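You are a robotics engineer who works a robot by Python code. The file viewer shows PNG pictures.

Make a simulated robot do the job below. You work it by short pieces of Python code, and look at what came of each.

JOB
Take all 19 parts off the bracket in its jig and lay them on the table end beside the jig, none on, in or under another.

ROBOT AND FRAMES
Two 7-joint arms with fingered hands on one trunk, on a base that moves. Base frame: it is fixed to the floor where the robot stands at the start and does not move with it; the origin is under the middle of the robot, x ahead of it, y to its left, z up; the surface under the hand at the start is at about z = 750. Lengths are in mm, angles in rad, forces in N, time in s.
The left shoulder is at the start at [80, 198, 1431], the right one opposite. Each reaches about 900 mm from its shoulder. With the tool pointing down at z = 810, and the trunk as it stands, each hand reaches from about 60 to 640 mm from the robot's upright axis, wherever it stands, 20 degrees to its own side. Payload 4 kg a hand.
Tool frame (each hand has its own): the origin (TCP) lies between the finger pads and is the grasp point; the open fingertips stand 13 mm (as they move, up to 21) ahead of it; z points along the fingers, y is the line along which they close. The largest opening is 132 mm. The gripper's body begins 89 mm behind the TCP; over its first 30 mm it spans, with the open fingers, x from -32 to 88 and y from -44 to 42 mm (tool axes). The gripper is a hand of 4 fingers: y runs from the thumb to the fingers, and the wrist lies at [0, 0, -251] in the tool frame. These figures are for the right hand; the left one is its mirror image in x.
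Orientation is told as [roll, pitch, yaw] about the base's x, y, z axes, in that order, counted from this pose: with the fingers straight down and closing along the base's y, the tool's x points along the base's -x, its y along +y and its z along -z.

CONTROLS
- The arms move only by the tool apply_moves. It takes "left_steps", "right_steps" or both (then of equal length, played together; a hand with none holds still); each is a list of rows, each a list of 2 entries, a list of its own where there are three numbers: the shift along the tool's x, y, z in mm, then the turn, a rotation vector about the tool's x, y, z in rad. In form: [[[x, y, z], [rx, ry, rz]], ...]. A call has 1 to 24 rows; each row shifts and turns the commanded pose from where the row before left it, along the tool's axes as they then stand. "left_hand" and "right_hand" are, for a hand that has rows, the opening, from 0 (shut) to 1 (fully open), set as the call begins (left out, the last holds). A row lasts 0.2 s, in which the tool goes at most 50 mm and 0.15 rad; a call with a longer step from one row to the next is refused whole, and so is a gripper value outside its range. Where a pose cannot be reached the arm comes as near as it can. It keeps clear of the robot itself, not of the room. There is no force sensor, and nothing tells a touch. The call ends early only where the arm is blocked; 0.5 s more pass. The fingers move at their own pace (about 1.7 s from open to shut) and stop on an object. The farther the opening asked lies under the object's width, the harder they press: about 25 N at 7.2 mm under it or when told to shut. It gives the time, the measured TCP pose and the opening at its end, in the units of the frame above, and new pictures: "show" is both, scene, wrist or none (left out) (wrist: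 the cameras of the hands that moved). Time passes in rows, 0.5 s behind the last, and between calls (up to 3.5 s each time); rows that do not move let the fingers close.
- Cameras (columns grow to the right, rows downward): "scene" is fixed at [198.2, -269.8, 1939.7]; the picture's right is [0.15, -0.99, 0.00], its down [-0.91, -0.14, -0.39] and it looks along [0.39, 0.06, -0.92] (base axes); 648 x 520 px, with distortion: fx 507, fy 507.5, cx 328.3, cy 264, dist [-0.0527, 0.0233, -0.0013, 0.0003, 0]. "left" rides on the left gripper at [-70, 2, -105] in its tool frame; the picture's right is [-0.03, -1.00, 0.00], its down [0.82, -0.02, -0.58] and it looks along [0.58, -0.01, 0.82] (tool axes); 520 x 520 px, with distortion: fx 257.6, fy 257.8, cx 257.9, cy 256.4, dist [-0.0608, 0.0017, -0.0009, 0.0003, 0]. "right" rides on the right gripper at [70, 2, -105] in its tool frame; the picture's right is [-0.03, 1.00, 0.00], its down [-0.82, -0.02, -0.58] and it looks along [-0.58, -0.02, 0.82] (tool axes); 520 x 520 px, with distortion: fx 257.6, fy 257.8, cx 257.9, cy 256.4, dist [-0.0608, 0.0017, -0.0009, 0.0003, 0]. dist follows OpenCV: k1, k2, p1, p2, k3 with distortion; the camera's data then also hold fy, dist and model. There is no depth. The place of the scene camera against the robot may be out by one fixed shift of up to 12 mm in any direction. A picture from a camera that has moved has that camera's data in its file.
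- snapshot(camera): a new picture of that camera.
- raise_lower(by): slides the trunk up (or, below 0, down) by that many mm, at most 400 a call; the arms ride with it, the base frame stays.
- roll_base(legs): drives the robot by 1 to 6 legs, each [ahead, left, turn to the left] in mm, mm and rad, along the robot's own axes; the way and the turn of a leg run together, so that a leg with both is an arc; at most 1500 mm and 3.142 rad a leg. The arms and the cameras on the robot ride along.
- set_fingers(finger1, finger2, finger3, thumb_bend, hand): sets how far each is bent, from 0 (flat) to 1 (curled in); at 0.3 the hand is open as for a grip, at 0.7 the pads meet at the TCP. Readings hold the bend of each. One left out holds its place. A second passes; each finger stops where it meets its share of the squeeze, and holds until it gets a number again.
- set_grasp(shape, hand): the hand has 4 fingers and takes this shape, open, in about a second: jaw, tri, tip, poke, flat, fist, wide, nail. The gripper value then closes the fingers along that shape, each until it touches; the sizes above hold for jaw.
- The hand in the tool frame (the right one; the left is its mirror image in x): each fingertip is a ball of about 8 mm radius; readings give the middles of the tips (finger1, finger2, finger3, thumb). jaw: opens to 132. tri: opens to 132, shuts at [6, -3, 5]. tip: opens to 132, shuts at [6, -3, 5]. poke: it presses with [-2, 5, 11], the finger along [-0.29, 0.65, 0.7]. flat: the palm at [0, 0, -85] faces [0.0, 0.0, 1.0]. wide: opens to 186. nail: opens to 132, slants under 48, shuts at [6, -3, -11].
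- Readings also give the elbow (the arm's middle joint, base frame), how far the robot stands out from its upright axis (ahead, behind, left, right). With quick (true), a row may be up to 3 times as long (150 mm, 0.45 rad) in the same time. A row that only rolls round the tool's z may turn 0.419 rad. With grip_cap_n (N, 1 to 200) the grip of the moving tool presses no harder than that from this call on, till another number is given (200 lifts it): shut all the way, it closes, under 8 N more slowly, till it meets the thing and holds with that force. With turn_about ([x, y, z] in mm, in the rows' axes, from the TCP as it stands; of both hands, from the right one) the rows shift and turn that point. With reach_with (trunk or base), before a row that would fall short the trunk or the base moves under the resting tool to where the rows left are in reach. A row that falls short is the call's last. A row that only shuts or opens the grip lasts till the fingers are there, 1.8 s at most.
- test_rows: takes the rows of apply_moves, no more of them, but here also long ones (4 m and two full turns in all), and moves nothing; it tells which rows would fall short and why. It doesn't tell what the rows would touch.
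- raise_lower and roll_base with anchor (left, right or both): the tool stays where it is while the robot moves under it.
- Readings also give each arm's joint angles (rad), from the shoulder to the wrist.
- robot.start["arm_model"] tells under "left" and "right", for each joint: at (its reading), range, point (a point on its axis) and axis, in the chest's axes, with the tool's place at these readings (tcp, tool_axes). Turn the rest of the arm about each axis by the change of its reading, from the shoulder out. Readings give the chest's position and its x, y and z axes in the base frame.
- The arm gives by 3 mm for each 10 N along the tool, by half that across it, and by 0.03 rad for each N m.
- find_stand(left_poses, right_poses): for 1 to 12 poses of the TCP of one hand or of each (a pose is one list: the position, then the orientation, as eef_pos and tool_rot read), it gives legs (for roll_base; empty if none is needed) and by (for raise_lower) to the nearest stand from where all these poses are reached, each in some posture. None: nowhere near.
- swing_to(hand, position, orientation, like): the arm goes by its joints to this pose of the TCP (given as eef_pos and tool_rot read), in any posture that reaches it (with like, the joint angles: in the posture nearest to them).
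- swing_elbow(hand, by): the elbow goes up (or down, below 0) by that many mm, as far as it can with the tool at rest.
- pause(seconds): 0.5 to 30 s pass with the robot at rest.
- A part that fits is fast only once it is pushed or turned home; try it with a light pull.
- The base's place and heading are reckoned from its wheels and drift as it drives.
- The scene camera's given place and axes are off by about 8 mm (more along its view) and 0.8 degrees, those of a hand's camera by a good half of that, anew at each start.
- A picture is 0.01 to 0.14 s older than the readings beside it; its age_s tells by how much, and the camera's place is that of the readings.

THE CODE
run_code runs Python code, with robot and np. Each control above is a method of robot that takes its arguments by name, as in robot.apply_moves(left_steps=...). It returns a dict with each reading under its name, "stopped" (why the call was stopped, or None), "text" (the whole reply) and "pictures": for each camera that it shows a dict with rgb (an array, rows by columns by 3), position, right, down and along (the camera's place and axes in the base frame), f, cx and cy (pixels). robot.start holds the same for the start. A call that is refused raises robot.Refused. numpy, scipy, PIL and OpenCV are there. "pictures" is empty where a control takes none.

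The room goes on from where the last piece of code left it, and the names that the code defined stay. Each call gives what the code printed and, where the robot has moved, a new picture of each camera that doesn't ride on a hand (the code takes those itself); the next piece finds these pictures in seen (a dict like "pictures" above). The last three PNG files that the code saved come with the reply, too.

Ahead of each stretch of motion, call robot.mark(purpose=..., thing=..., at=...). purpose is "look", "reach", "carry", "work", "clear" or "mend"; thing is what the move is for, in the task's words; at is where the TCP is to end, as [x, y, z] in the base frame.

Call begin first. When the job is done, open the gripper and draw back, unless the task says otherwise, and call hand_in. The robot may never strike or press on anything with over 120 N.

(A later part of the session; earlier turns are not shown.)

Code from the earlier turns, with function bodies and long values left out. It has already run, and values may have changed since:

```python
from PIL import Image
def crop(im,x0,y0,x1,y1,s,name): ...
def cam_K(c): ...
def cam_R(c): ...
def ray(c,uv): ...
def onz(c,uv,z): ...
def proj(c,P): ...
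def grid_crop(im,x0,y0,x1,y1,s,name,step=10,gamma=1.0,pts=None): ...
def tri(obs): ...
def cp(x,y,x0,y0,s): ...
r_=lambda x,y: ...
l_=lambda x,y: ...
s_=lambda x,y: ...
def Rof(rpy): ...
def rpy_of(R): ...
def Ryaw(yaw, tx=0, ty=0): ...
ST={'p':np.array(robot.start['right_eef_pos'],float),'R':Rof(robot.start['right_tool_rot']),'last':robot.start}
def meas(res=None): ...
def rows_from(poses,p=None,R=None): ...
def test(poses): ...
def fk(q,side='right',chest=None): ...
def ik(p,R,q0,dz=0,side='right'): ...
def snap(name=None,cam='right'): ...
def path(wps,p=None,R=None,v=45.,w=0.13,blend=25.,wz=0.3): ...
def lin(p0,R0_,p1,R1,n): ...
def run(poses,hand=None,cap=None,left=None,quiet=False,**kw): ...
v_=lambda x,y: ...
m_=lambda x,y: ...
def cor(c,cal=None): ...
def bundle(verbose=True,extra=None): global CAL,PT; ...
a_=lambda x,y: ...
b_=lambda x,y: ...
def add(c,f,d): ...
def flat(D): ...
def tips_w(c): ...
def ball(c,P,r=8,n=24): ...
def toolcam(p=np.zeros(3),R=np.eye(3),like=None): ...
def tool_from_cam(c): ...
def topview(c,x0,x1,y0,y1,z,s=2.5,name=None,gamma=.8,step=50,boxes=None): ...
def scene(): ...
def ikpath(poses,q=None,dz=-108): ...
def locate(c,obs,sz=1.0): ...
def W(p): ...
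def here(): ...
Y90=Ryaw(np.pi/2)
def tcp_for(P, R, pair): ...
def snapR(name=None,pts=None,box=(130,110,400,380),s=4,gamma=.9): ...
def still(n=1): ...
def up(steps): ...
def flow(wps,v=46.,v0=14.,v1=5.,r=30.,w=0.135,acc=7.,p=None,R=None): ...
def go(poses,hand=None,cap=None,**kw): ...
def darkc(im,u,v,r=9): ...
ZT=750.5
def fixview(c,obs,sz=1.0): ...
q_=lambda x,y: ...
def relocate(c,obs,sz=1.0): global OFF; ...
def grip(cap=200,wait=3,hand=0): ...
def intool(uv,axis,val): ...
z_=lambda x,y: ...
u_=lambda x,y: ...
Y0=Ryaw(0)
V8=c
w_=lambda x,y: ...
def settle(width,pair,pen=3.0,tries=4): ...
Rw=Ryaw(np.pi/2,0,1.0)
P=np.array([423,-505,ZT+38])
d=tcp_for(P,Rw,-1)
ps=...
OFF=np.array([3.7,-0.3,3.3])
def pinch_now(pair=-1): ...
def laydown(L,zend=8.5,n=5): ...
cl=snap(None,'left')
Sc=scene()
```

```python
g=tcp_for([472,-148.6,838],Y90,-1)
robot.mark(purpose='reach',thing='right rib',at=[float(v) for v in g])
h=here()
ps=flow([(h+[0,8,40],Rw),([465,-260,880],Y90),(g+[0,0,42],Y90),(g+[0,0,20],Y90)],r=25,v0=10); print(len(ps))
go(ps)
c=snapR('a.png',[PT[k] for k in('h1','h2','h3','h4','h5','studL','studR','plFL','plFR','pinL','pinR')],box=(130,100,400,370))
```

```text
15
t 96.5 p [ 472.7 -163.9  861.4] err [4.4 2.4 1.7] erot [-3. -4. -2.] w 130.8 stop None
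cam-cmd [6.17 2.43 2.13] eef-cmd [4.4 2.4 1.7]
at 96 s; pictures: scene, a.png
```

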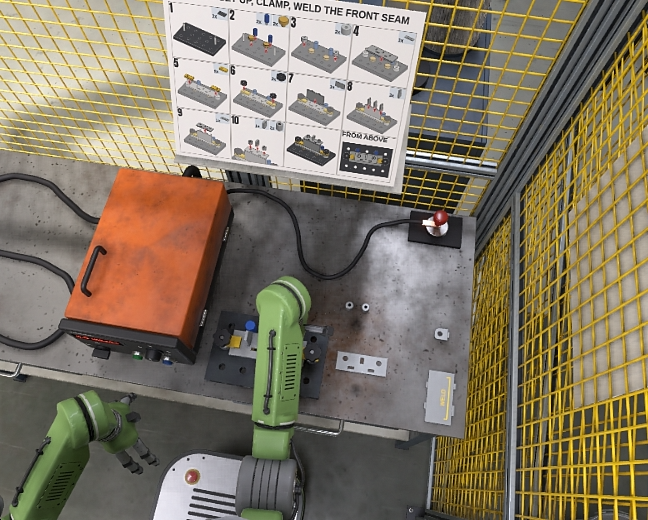

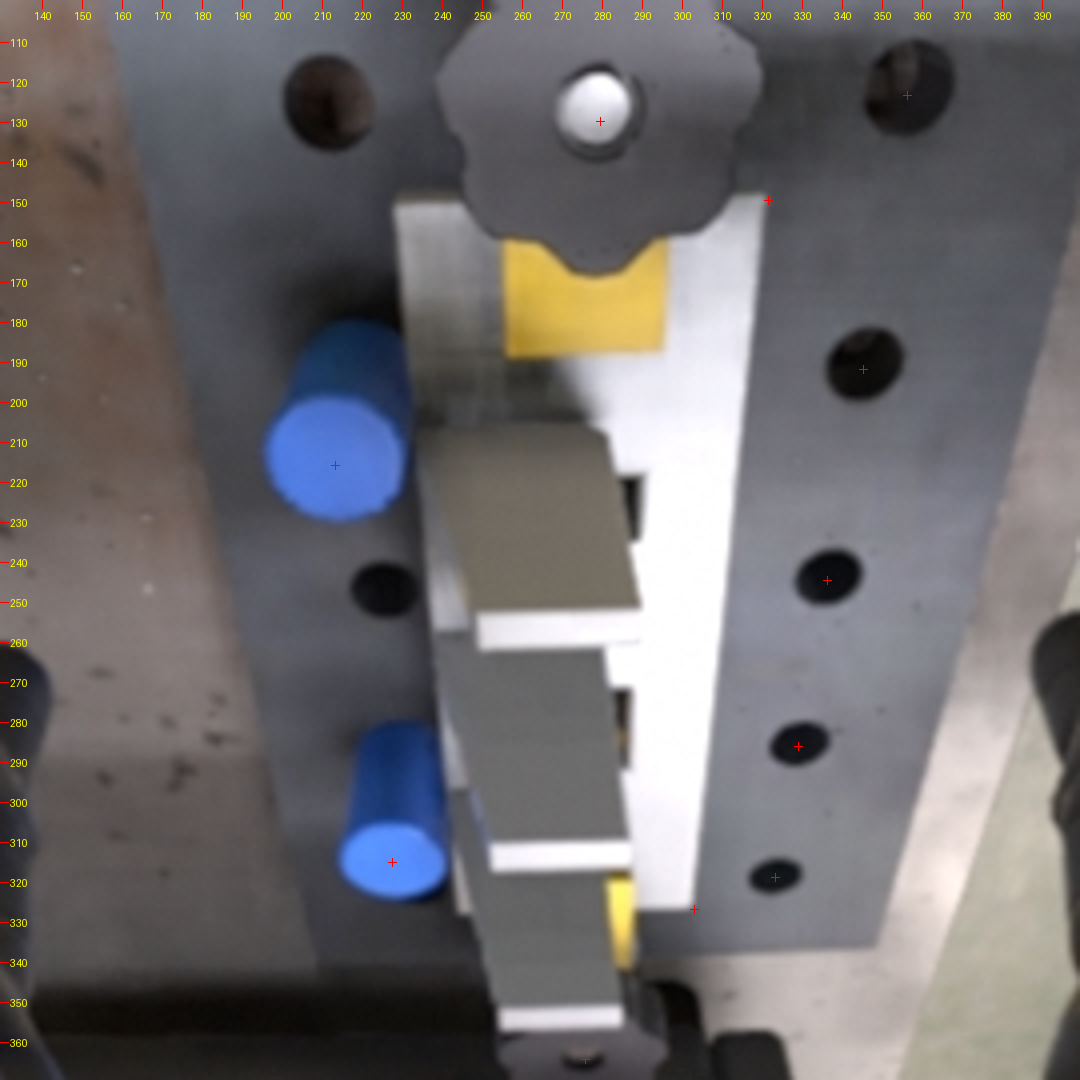

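```python
from scipy.ndimage import map_coordinates, gaussian_filter
from scipy.optimize import minimize
ex=(PT['h1']-PT['h5'])/4; ex[2]=0; ey=np.array([ex[1],-ex[0],0])
HOLES=np.array([PT['h3']+i*ex+j*ey for i in range(-2,3) for j in (0,2)]); HOLES[:,2]=770.8
def autofix(c,holes=None,show=True):
    global OFF
    holes=HOLES if holes is None else holes
    g=np.log(gaussian_filter(c['rgb'].astype(float).mean(2),.6)+8); cc=cor(c); th=np.linspace(0,2*np.pi,28,endpoint=False)
    ring=lambda r:(holes[:,None]+r*np.c_[np.cos(th),np.sin(th),0*th][None]).reshape(-1,3)
    Pi,Po=ring(7.0),ring(9.0)
    def each(d):
        a=proj(cc,Pi-d);b=proj(cc,Po-d)
        v=map_coordinates(g,b.T[::-1],order=1,mode='nearest')-map_coordinates(g,a.T[::-1],order=1,mode='nearest')
        return np.clip(v,-.1,.8).reshape(len(holes),-1)
    grid=[np.array([x,y,0.]) for x in np.arange(-4,4.1,1) for y in np.arange(-4,4.1,1)]
    d=max(grid,key=lambda d:each(d).sum()); ok=(each(d)>0.08).mean(1)>.7
    if ok.sum()<2: print('too few holes'); return None
    pz=meas(c['res'])[0][2]-.3-tool_from_cam(c)[0][2]
    d=minimize(lambda d:-each(d)[ok].sum()+0.25*(d[2]-pz/2)**2,d,method='Nelder-Mead',options=dict(initial_simplex=d+np.r_[np.zeros((1,3)),np.eye(3)*.8],xatol=.03,fatol=.005)).x
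    p=tool_from_cam(c)[0]+d; OFF=p-c['cmd'][0]
    if show: print('holes',ok.sum(),'OFF',OFF,'true-eef',p-meas(c['res'])[0],'d',d)
    cc['position']=cc['position']+d; return cc
def readfix(c=None):
    global OFF
    OFF=meas()[0]+[2.0,0.5,-0.4]-ST['p']
    if c is not None: OFF=(OFF+tool_from_cam(c)[0]-ST['p'])/2
V9=c
_=autofix(V8); v9=autofix(V9)
y_=lambda x,y:cp(x,y,130,100,4)
print('rib tops',onz(v9,[y_(477,612),y_(641,608),y_(480,650),y_(642,645),y_(491,845),y_(632,841),y_(493,871),y_(633,868),y_(498,1008),y_(623,1005),y_(500,1029),y_(624,1026)],850.5)[:,:2])
print('foot',onz(v9,[y_(420,428),y_(606,428)],791))
print('knob R',onz(v9,[y_(437,88),y_(764,78),y_(596,277),y_(598,112)],823))
print('pins',onz(v9,[y_(265,458),y_(407,458),y_(340,860),y_(447,860)],807))
```

```text
holes 5 OFF [ 3.88  2.03 -1.01] true-eef [ 1.98 -0.17 -1.51] d [ 0.45  1.71 -0.13]
holes 7 OFF [6.25 3.54 1.7 ] true-eef [1.85 1.14 0.  ] d [ 0.09  1.11 -0.43]
rib tops [[ 482.69 -151.65]
 [ 460.55 -151.62]
 [ 482.58 -145.25]
 [ 460.13 -145.4 ]
 [ 482.62 -106.03]
 [ 459.9  -106.16]
 [ 482.54  -99.79]
 [ 459.46  -99.69]
 [ 483.11  -61.48]
 [ 459.68  -61.52]
 [ 482.97  -54.62]
 [ 459.22  -54.67]]
foot [[ 494.47 -151.75  791.  ]
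 [ 460.51 -150.73  791.  ]]
knob R [[ 485.52 -212.17  823.  ]
 [ 444.71 -212.37  823.  ]
 [ 465.3  -187.91  823.  ]
 [ 465.38 -208.82  823.  ]]
pins [[ 519.46 -154.4   807.  ]
 [ 495.43 -153.59  807.  ]
 [ 519.25  -54.84  807.  ]
 [ 495.12  -54.15  807.  ]]
at 96 s; pictures: none, as the robot has not moved
```

```python
def pair_imgs(cs,name='a.png',box=(180,170,350,340),s=4):
    Image.fromarray(np.hstack([np.array(grid_crop(c['rgb'],*box,s,name,gamma=.9)) for c in cs])).save(name)
g=tcp_for([472.7,-148.5,838],Y90,-1)
go(flow([(g,Y90)],v0=6,v1=3,acc=2),hand=0.28)
c=snapR(); v=autofix(c)
print('pinch is at',pinch_now())
robot.mark(purpose='carry',thing='right rib',at=[521,-505,777])
run(still(3),hand=0,cap=200); print(ST['last']['right_fingertips'])
ok=settle(24.8,-1); print(ok)
if ok: run(up([1,2,3,5,7])); print(ST['last']['right_fingertips'])
c2=snapR(); pair_imgs([c,c2])
```

```text
t 97.7 p [ 469.3 -169.4  843.7] err [2.85 0.64 2.4 ] erot [-3. -4. -2.] w 75.3 stop None
cam-cmd [ 4.1  -0.15  1.89] eef-cmd [2.85 0.64 2.4 ]
holes 5 OFF [4.03 2.26 1.23] true-eef [ 1.18  1.62 -1.17] d [-0.07  2.41 -0.66]
pinch is at [ 470.48 -149.78  837.53]
t 103.3 p [ 469.6 -169.4  843.4] err [3.15 0.64 2.1 ] erot [-3. -6. -2.] w 7.0 stop None
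[[18.5, 2.6, 4.6], [-18.2, 16.3, 3.6], [-17.9, -19.0, 3.9], [18.6, -5.9, 4.6]]
True
t 104.8 p [ 469.6 -169.5  860.5] err [3.15 0.54 1.2 ] erot [-3. -4. -2.] w 6.9 stop None
[[18.5, 2.6, 4.6], [-18.2, 16.3, 3.6], [-17.9, -19.0, 3.9], [18.6, -5.9, 4.6]]
cam-cmd [ 4.3  -0.42 -1.12] eef-cmd [3.15 0.54 1.2 ]
at 105 s; pictures: scene, a.png
```

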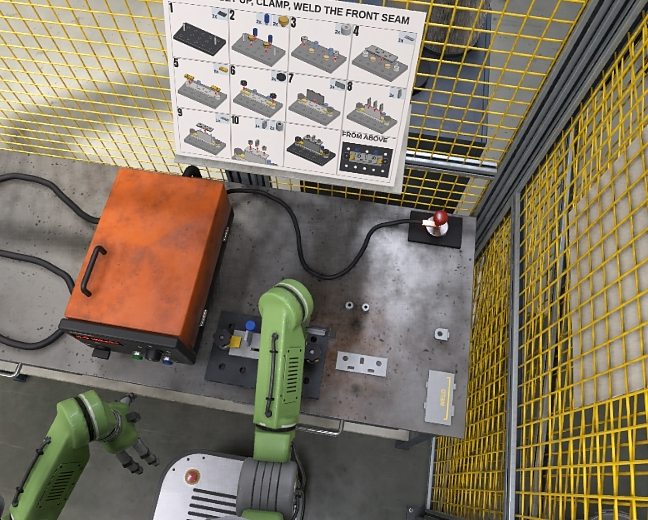

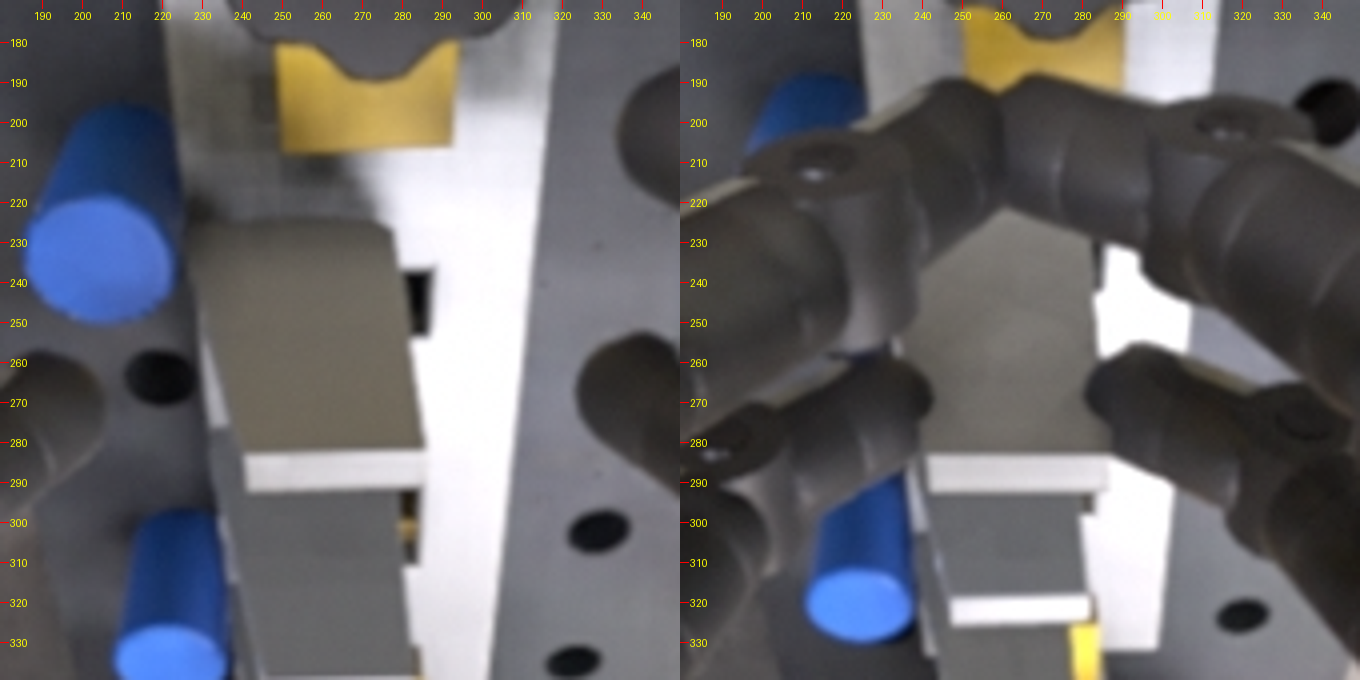

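```python
Rr=Ryaw(np.pi/2,0,0.95)
def carry_rib(x,yfinal):
    global OFF
    h=here(); P=np.array([x,yfinal-8,ZT+38]); d=tcp_for(P,Rr,-1)
    ps=flow([(np.array([h[0],h[1]-3,903]),Y90),([h[0]+10,-270,900],Ryaw(np.pi/2,0,.2)),(d+[0,0,35],Rr),(d,Rr)],v=44,v0=10,v1=5,r=18); print(len(ps))
    go(ps); c=snapR(); readfix(c); print('OFF',OFF,pinch_now(),ST['last']['right_fingertips'])
    return c
OFF=np.array([4.5,0.5,2.0])
c=carry_rib(521,-499)
pair_imgs([c],box=(100,110,430,400),s=3)
```

```text
14
t 110.0 p [ 521.2 -514.9  804.9] err [ 4.7  -1.    0.85] erot [-1. -3.  3.] w 6.9 stop None
cam-cmd [ 4.88 -1.18  0.92] eef-cmd [ 4.7  -1.    0.85]
OFF [ 5.79 -0.84  0.68] [ 522.29 -508.34  787.18] [[18.5, 2.6, 4.6], [-18.2, 16.3, 3.6], [-18.3, -18.4, 3.2], [18.6, -5.9, 4.6]]
at 110 s; pictures: scene, a.png
```

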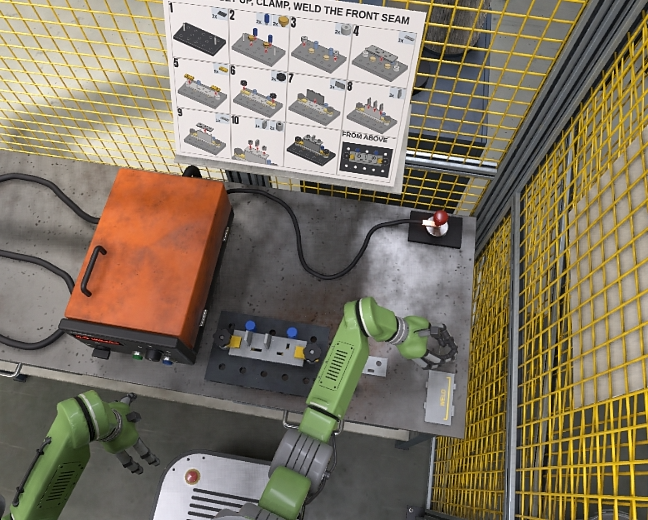

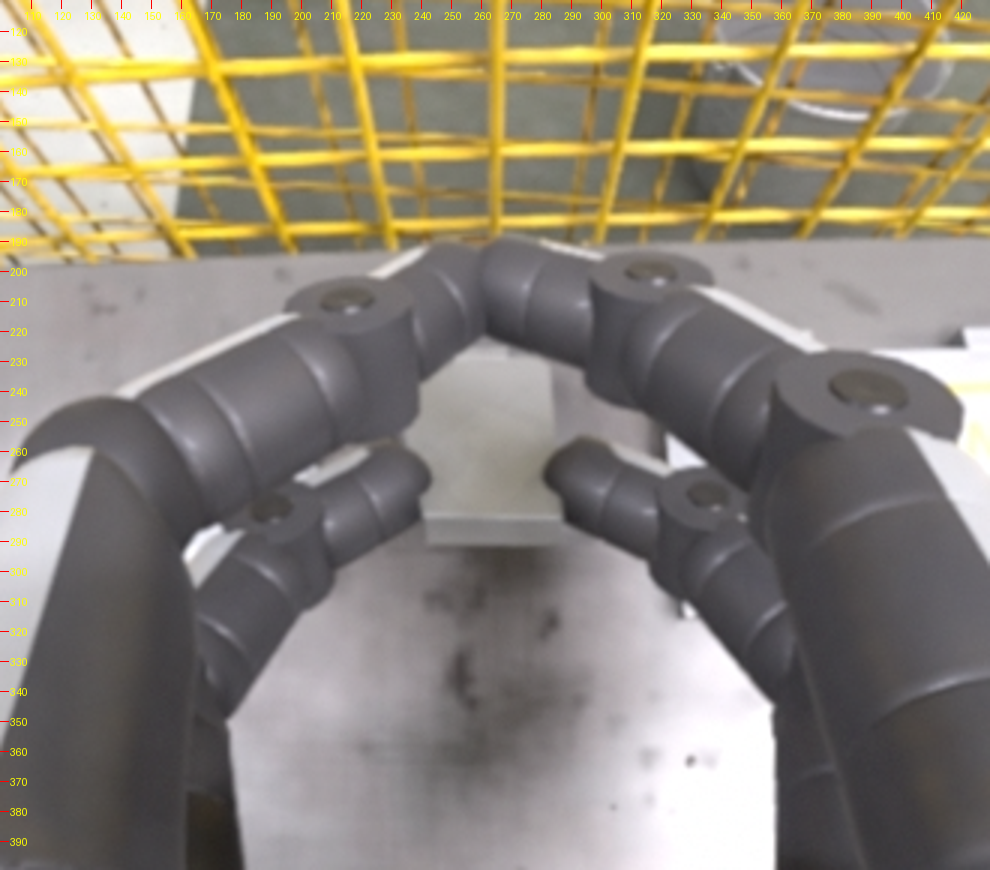

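```python
go(laydown(53,n=5)); c=snapR(); print(ST['last']['right_fingertips'])
robot.mark(purpose='clear',thing='right rib',at=[float(v) for v in here()])
run(still(),hand=0.26); c2=snapR(); pair_imgs([c,c2],'b.png',box=(150,150,380,340),s=3)
def reach_rib(y,name):
    global OFF
    OFF=np.array([4.8,1.5,1.3])
    g=tcp_for([472.3,y,838],Y90,-1)
    robot.mark(purpose='reach',thing=name,at=[float(v) for v in g])
    h=here()
    ps=flow([(h+[0,8,40],ST['R']),([475,-260,878],Y90),(g+[0,0,42],Y90),(g+[0,0,17],Y90)],r=25,v0=10); print(len(ps))
    go(ps)
    c=snapR('a.png',box=(130,100,400,370)); v=autofix(c); return c,v
c,v=reach_rib(-103.1,'middle rib')
```

```text
t 113.4 p [ 519.1 -503.8  777.1] err [ 2.6  -1.17  1.23] erot [-3. -3.  3.] w 6.9 stop None
cam-cmd [ 3.78 -1.3   1.16] eef-cmd [ 2.6  -1.17  1.23]
[[18.5, 2.6, 4.6], [-18.2, 16.3, 3.6], [-18.3, -18.4, 3.2], [18.6, -5.9, 4.6]]
t 114.6 p [ 519.  -503.9  777.4] err [ 2.5  -1.27  1.53] erot [-3. -3.  3.] w 35.0 stop None
cam-cmd [ 3.62 -1.36  1.3 ] eef-cmd [ 2.5  -1.27  1.53]
15
t 118.0 p [ 469.7 -120.6  861. ] err [2.2 2.  2.3] erot [-6.  3.  3.] w 34.9 stop None
cam-cmd [3.38 3.38 1.28] eef-cmd [2.2 2.  2.3]
holes 5 OFF [3.76 3.46 0.65] true-eef [ 1.56  1.46 -1.65] d [ 0.38  0.08 -0.64]
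at 118 s; pictures: scene, b.png, a.png
```

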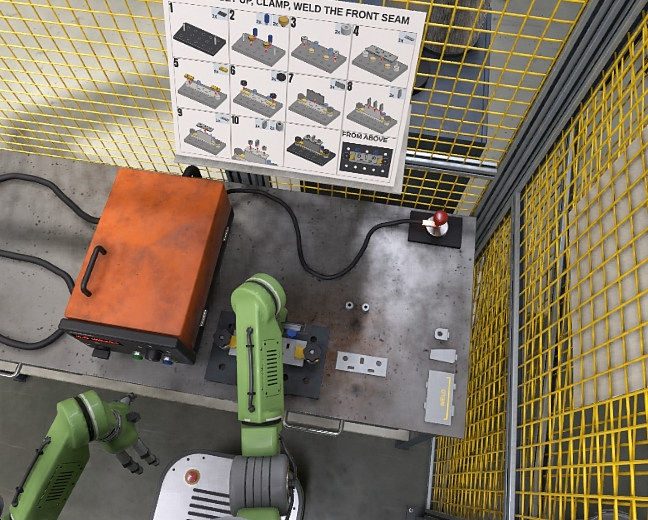

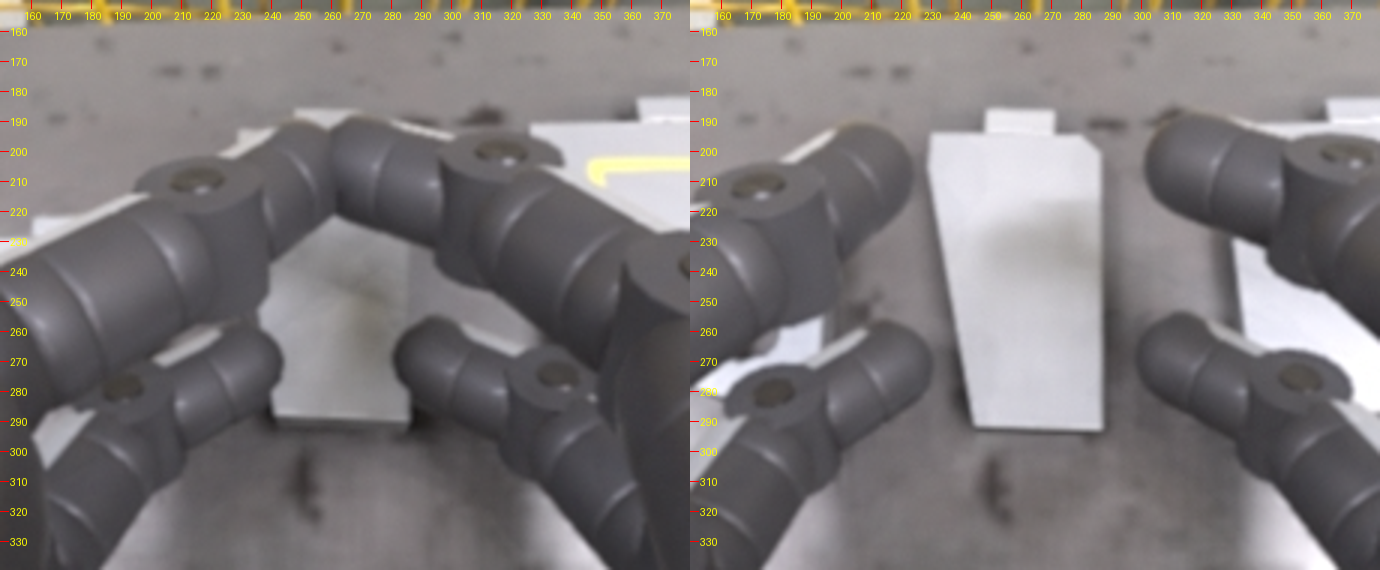

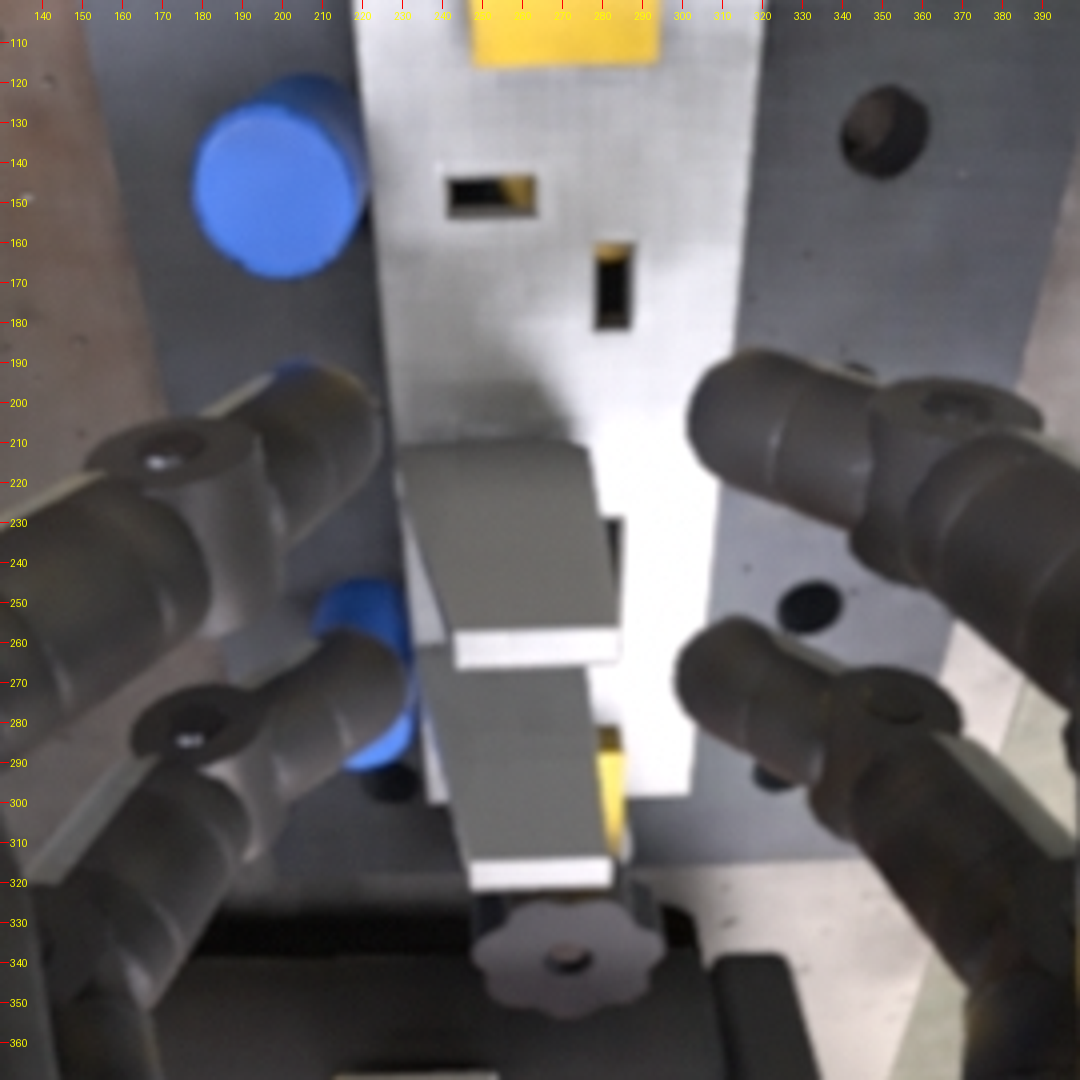

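```python
print(onz(v,[y_(455,631),y_(620,626),y_(457,668),y_(619,663),y_(469,861),y_(611,856),y_(471,890),y_(612,887)],850.5)[:,:2])
def pick_rib(y,name,at):
    g=tcp_for([472.9,y,838],Y90,-1)
    go(flow([(g,Y90)],v0=6,v1=3))
    c=snapR(); v=autofix(c); P=pinch_now(); print('pinch is at',P)
    assert abs(P[1]-y)<2.3 and abs(P[0]-472.5)<3.5
    robot.mark(purpose='carry',thing=name,at=at)
    run(still(3),hand=0,cap=200); print(ST['last']['right_fingertips'])
    ok=settle(24.8,-1); print(ok)
    if ok: run(up([1,2,3,5,7])); print(ST['last']['right_fingertips'])
    c2=snapR(); pair_imgs([c,c2])
Sc=scene(); topview(Sc,320,720,-600,-200,ZT+6,2.5,'b.png')
pick_rib(-103.0,'middle rib',[521,-420,777])
```

```text
[[ 482.27 -106.5 ]
 [ 460.12 -106.62]
 [ 482.35 -100.25]
 [ 460.03 -100.39]
 [ 482.6   -61.3 ]
 [ 459.87  -61.62]
 [ 482.62  -54.29]
 [ 459.45  -54.15]]
t 118.9 p [ 470.1 -123.   844.9] err [0.96 1.46 2.55] erot [-6.  1.  3.] w 34.9 stop None
cam-cmd [2.61 1.29 1.03] eef-cmd [0.96 1.46 2.55]
holes 5 OFF [3.31 2.44 1.18] true-eef [ 2.35  0.98 -1.37] d [0.7  1.15 0.14]
pinch is at [ 472.45 -104.02  838.53]
t 121.5 p [ 470.3 -123.   844.6] err [1.16 1.46 2.25] erot [-6.  1.  3.] w 4.7 stop None
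[[18.1, 8.0, 5.3], [-18.0, 16.7, 4.2], [-17.8, -17.0, 4.5], [17.8, -2.6, 3.9]]
True
t 122.9 p [ 471.6 -124.4  862. ] err [2.46 0.06 1.65] erot [-6.  1.  3.] w 4.7 stop None
[[18.1, 8.0, 5.3], [-18.0, 16.7, 4.2], [-17.8, -17.0, 4.5], [17.8, -2.6, 3.9]]
cam-cmd [ 3.59 -0.17  0.53] eef-cmd [2.46 0.06 1.65]
at 123 s; pictures: scene, b.png, a.png
```

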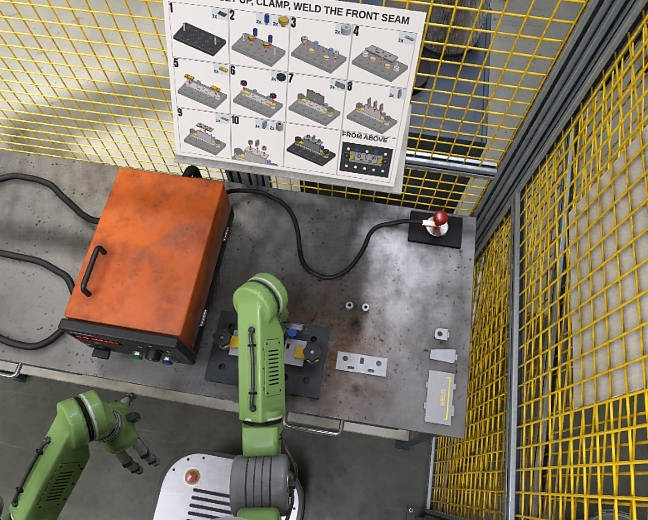

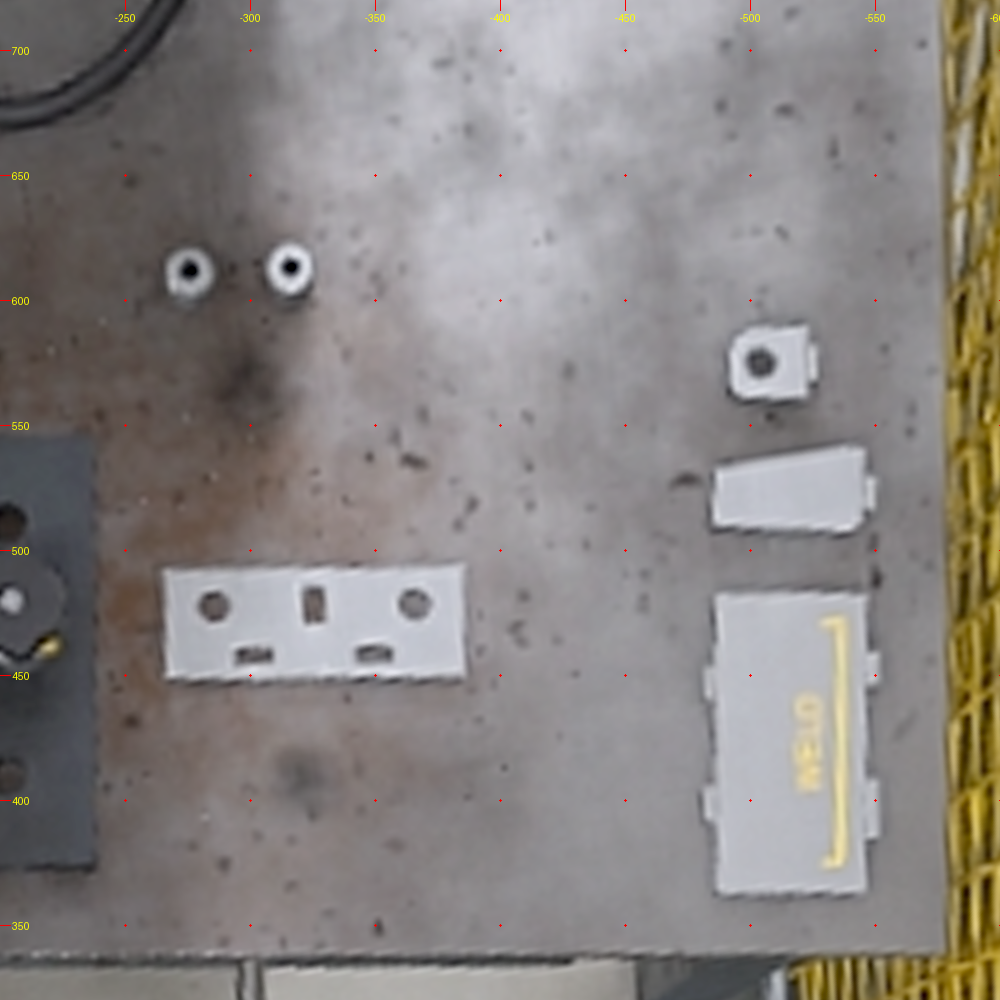

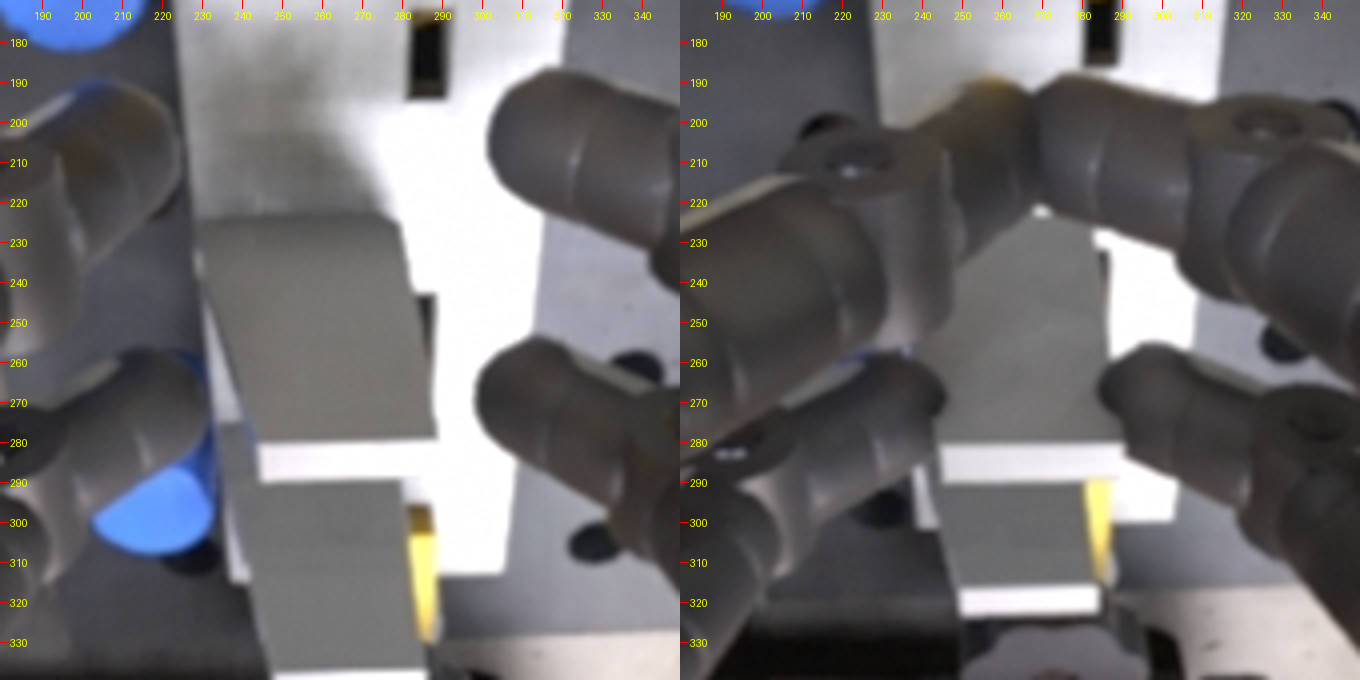

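```python
OFF=np.array([4.3,0.0,1.2])
c=carry_rib(523,-420)
f=np.array(ST['last']['right_fingertips']); assert f[1,1]-f[2,1]>30
go(laydown(53,n=5)); c=snapR(); print(ST['last']['right_fingertips'])
robot.mark(purpose='clear',thing='middle rib',at=[float(v) for v in here()])
run(still(),hand=0.26); c2=snapR(); pair_imgs([c,c2],'b.png',box=(150,150,380,340),s=3)
c,v=reach_rib(-58.2,'left rib')
```

```text
14
t 126.2 p [ 520.2 -435.5  807.1] err [ 1.5  -1.1   2.25] erot [ 1.  2. -5.] w 4.7 stop None
cam-cmd [ 3.3  -0.18  2.36] eef-cmd [ 1.5  -1.1   2.25]
OFF [ 3.4  -0.39  2.11] [ 522.1  -428.39  789.41] [[18.1, 8.0, 5.3], [-18.0, 16.7, 4.2], [-17.8, -17.0, 4.5], [17.8, -2.6, 3.9]]
t 127.4 p [ 519.6 -421.3  776.5] err [ 0.9  -0.    2.06] erot [-2.  1. -5.] w 4.2 stop None
cam-cmd [ 2.42 -1.31  1.36] eef-cmd [ 0.9  -0.    2.06]
[[18.1, 8.0, 5.3], [-17.2, 15.3, 3.3], [-18.1, -15.1, 4.2], [17.8, -2.6, 3.9]]
t 128.5 p [ 521.1 -422.6  777.8] err [ 2.4  -1.3   3.36] erot [ 0.  1. -4.] w 36.0 stop None
cam-cmd [ 3.88 -1.04  3.  ] eef-cmd [ 2.4  -1.3   3.36]
16
t 132.0 p [469.  -74.5 859. ] err [1.5 3.2 0.3] erot [-4.  5.  3.] w 34.9 stop None
cam-cmd [ 2.86  3.45 -0.51] eef-cmd [1.5 3.2 0.3]
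holes 4 OFF [ 2.2   3.97 -0.59] true-eef [ 0.7   0.77 -0.89] d [-0.67  0.52 -0.08]
at 132 s; pictures: scene, b.png, a.png
```

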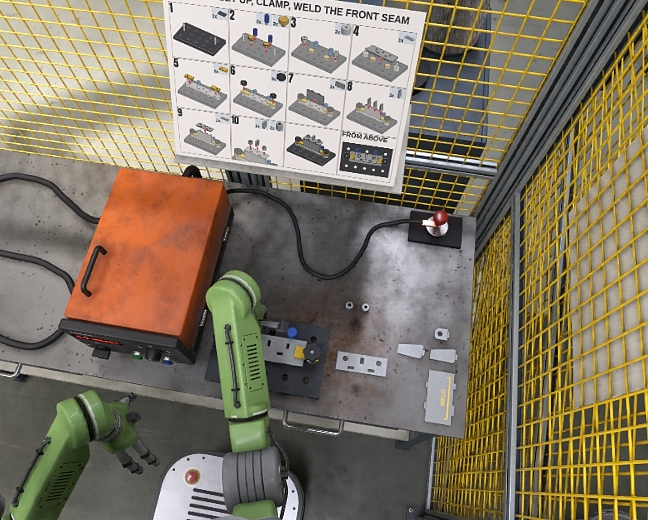

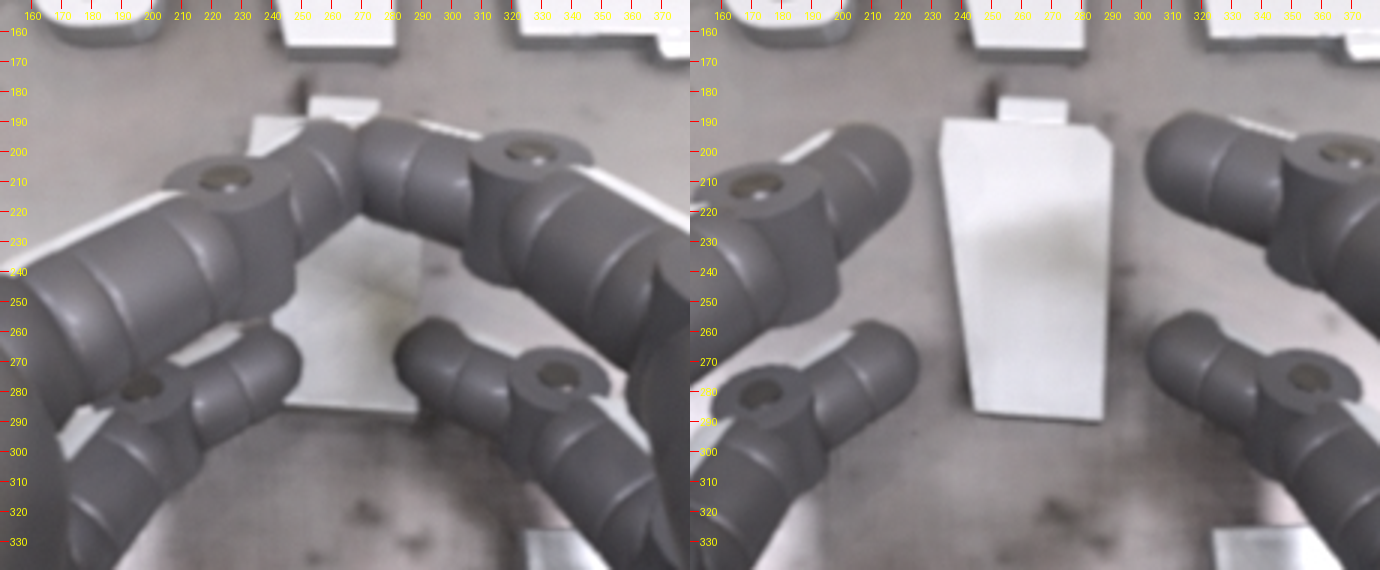

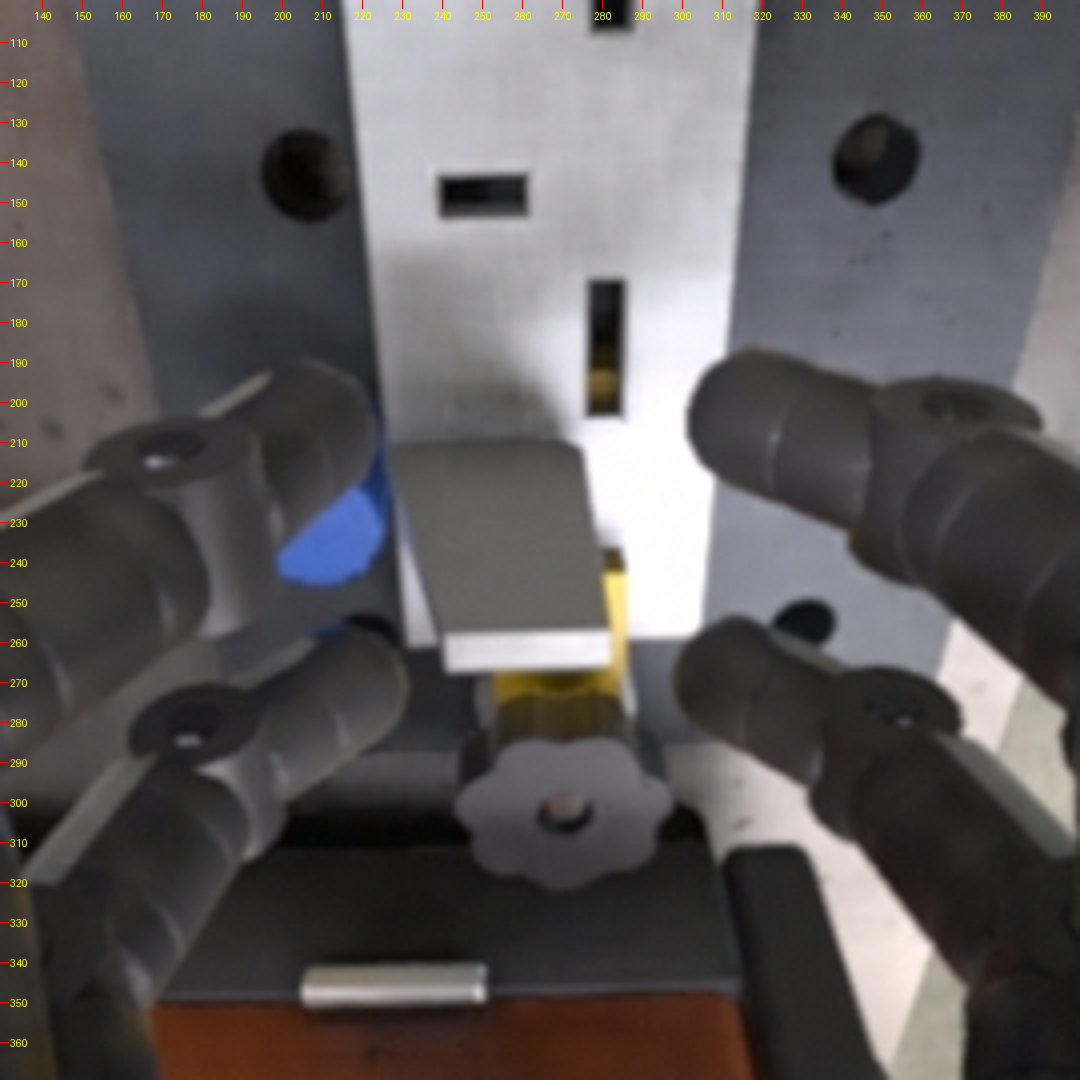

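```python
print(onz(v,[y_(444,633),y_(611,629),y_(447,673),y_(610,667)],850.5)[:,:2])
print('knob L',onz(v,[y_(455,808),y_(675,803),y_(557,891),y_(566,813)],823))
pick_rib(-58.0,'left rib',[465,-420,777])
```

```text
[[482.13 -61.69]
 [459.92 -61.61]
 [482.15 -54.95]
 [459.86 -55.24]]
knob L [[485.13  -1.31 823.  ]
 [443.51  -1.08 823.  ]
 [465.84  23.12 823.  ]
 [464.13   0.78 823.  ]]
t 132.8 p [473.2 -77.7 844.5] err [2.5  2.27 0.91] erot [-2. -2.  1.] w 34.9 stop None
cam-cmd [3.65 1.71 0.01] eef-cmd [2.5  2.27 0.91]
holes 3 OFF [3.55 3.23 0.33] true-eef [ 1.05  0.97 -0.58] d [-0.1   1.53  0.33]
pinch is at [474.25 -58.73 838.92]
t 138.3 p [473.2 -77.9 844.2] err [2.5  2.07 0.61] erot [-4. -4.  1.] w 7.2 stop None
[[18.4, 5.0, 4.2], [-18.4, 19.7, 4.1], [-18.0, -15.0, 4.3], [17.4, -4.3, 3.6]]
True
t 139.8 p [473.1 -79.8 862.7] err [2.4  0.17 1.11] erot [-4. -4. -1.] w 7.2 stop None
[[18.4, 5.0, 4.2], [-18.4, 19.7, 4.1], [-18.0, -15.0, 4.3], [17.4, -4.3, 3.6]]
cam-cmd [4.99 0.2  0.78] eef-cmd [2.4  0.17 1.11]
at 140 s; pictures: scene, a.png
```

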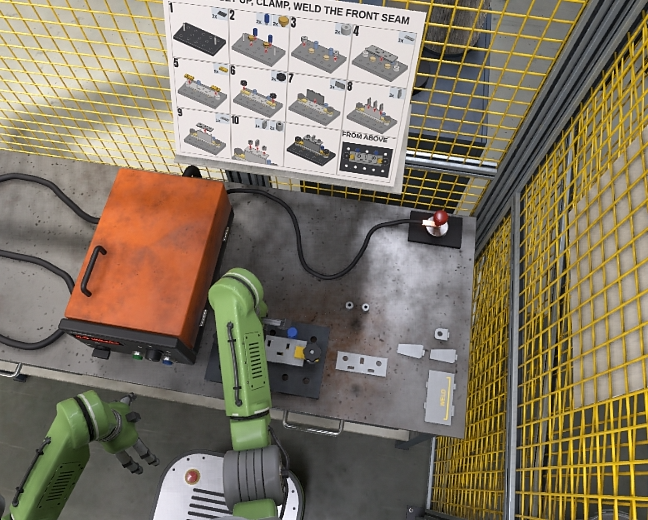

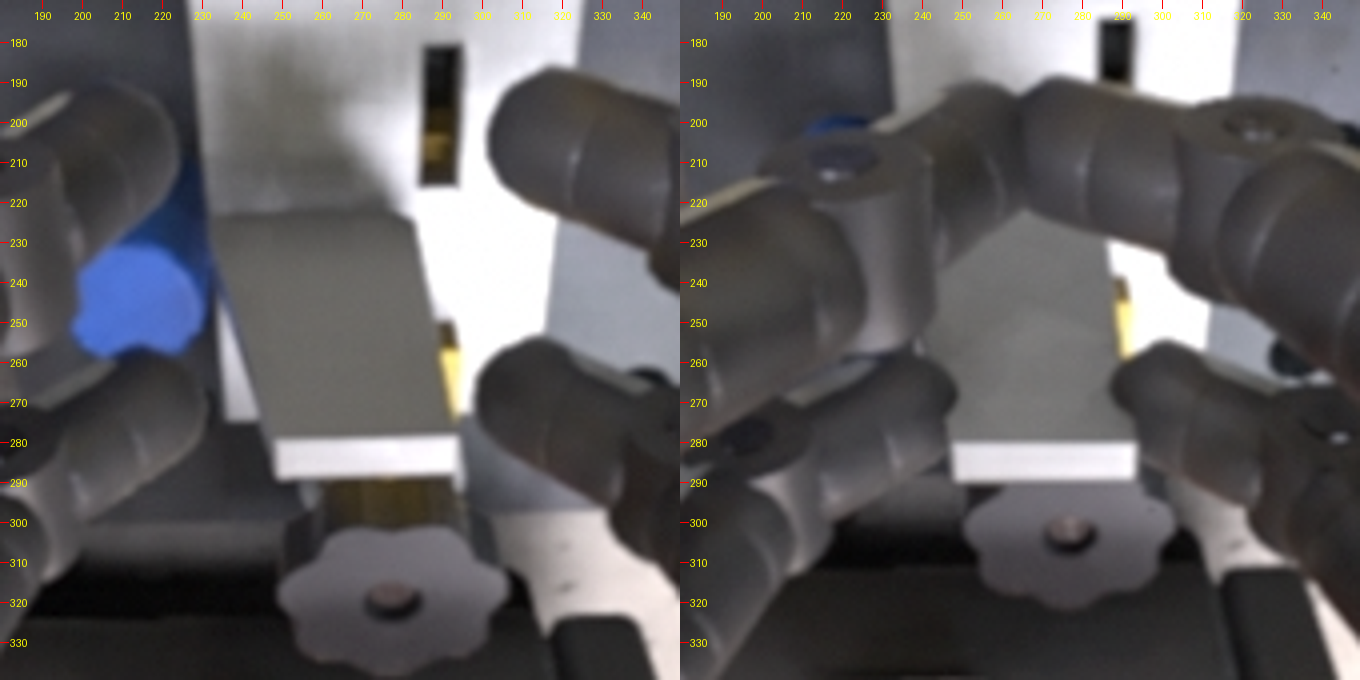

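```python
OFF=np.array([3.8,-0.4,2.0])
c=carry_rib(468,-418)
f=np.array(ST['last']['right_fingertips']); assert f[1,1]-f[2,1]>30
go(laydown(53,zend=9.5,n=5)); c=snapR(); print(ST['last']['right_fingertips'])
robot.mark(purpose='clear',thing='left rib',at=[float(v) for v in here()])
run(still(),hand=0.26); c2=snapR(); pair_imgs([c,c2],'b.png',box=(150,130,380,360),s=3)
cl=snap(None,'left'); cl['kind']='L'; L4=cl; grid_crop(cl['rgb'],220,370,380,490,8,'a.png',gamma=.7)
```

```text
15
t 145.3 p [ 466.3 -431.3  805.7] err [2.1  0.7  1.65] erot [-2. -2. -5.] w 7.1 stop None
cam-cmd [4.55 1.47 0.95] eef-cmd [2.1  0.7  1.65]
OFF [4.32 1.34 1.1 ] [ 468.52 -424.26  787.6 ] [[18.4, 5.0, 4.2], [-18.4, 19.7, 4.1], [-18.0, -15.0, 4.3], [17.4, -4.3, 3.6]]
t 146.8 p [ 467.3 -420.7  777.9] err [ 3.1  -0.18  1.45] erot [-5. -4.  1.] w 6.6 stop None
cam-cmd [ 5.5  -0.26  1.19] eef-cmd [ 3.1  -0.18  1.45]
[[18.4, 5.0, 4.2], [-17.5, 17.3, 4.0], [-17.8, -12.7, 3.8], [17.4, -4.3, 3.6]]
t 147.9 p [ 467.3 -420.8  777.8] err [ 3.1  -0.28  1.35] erot [-2. -3.  0.] w 35.0 stop None
cam-cmd [ 5.43 -0.38  1.13] eef-cmd [ 3.1  -0.28  1.35]
at 148 s; pictures: scene, b.png, a.png
```

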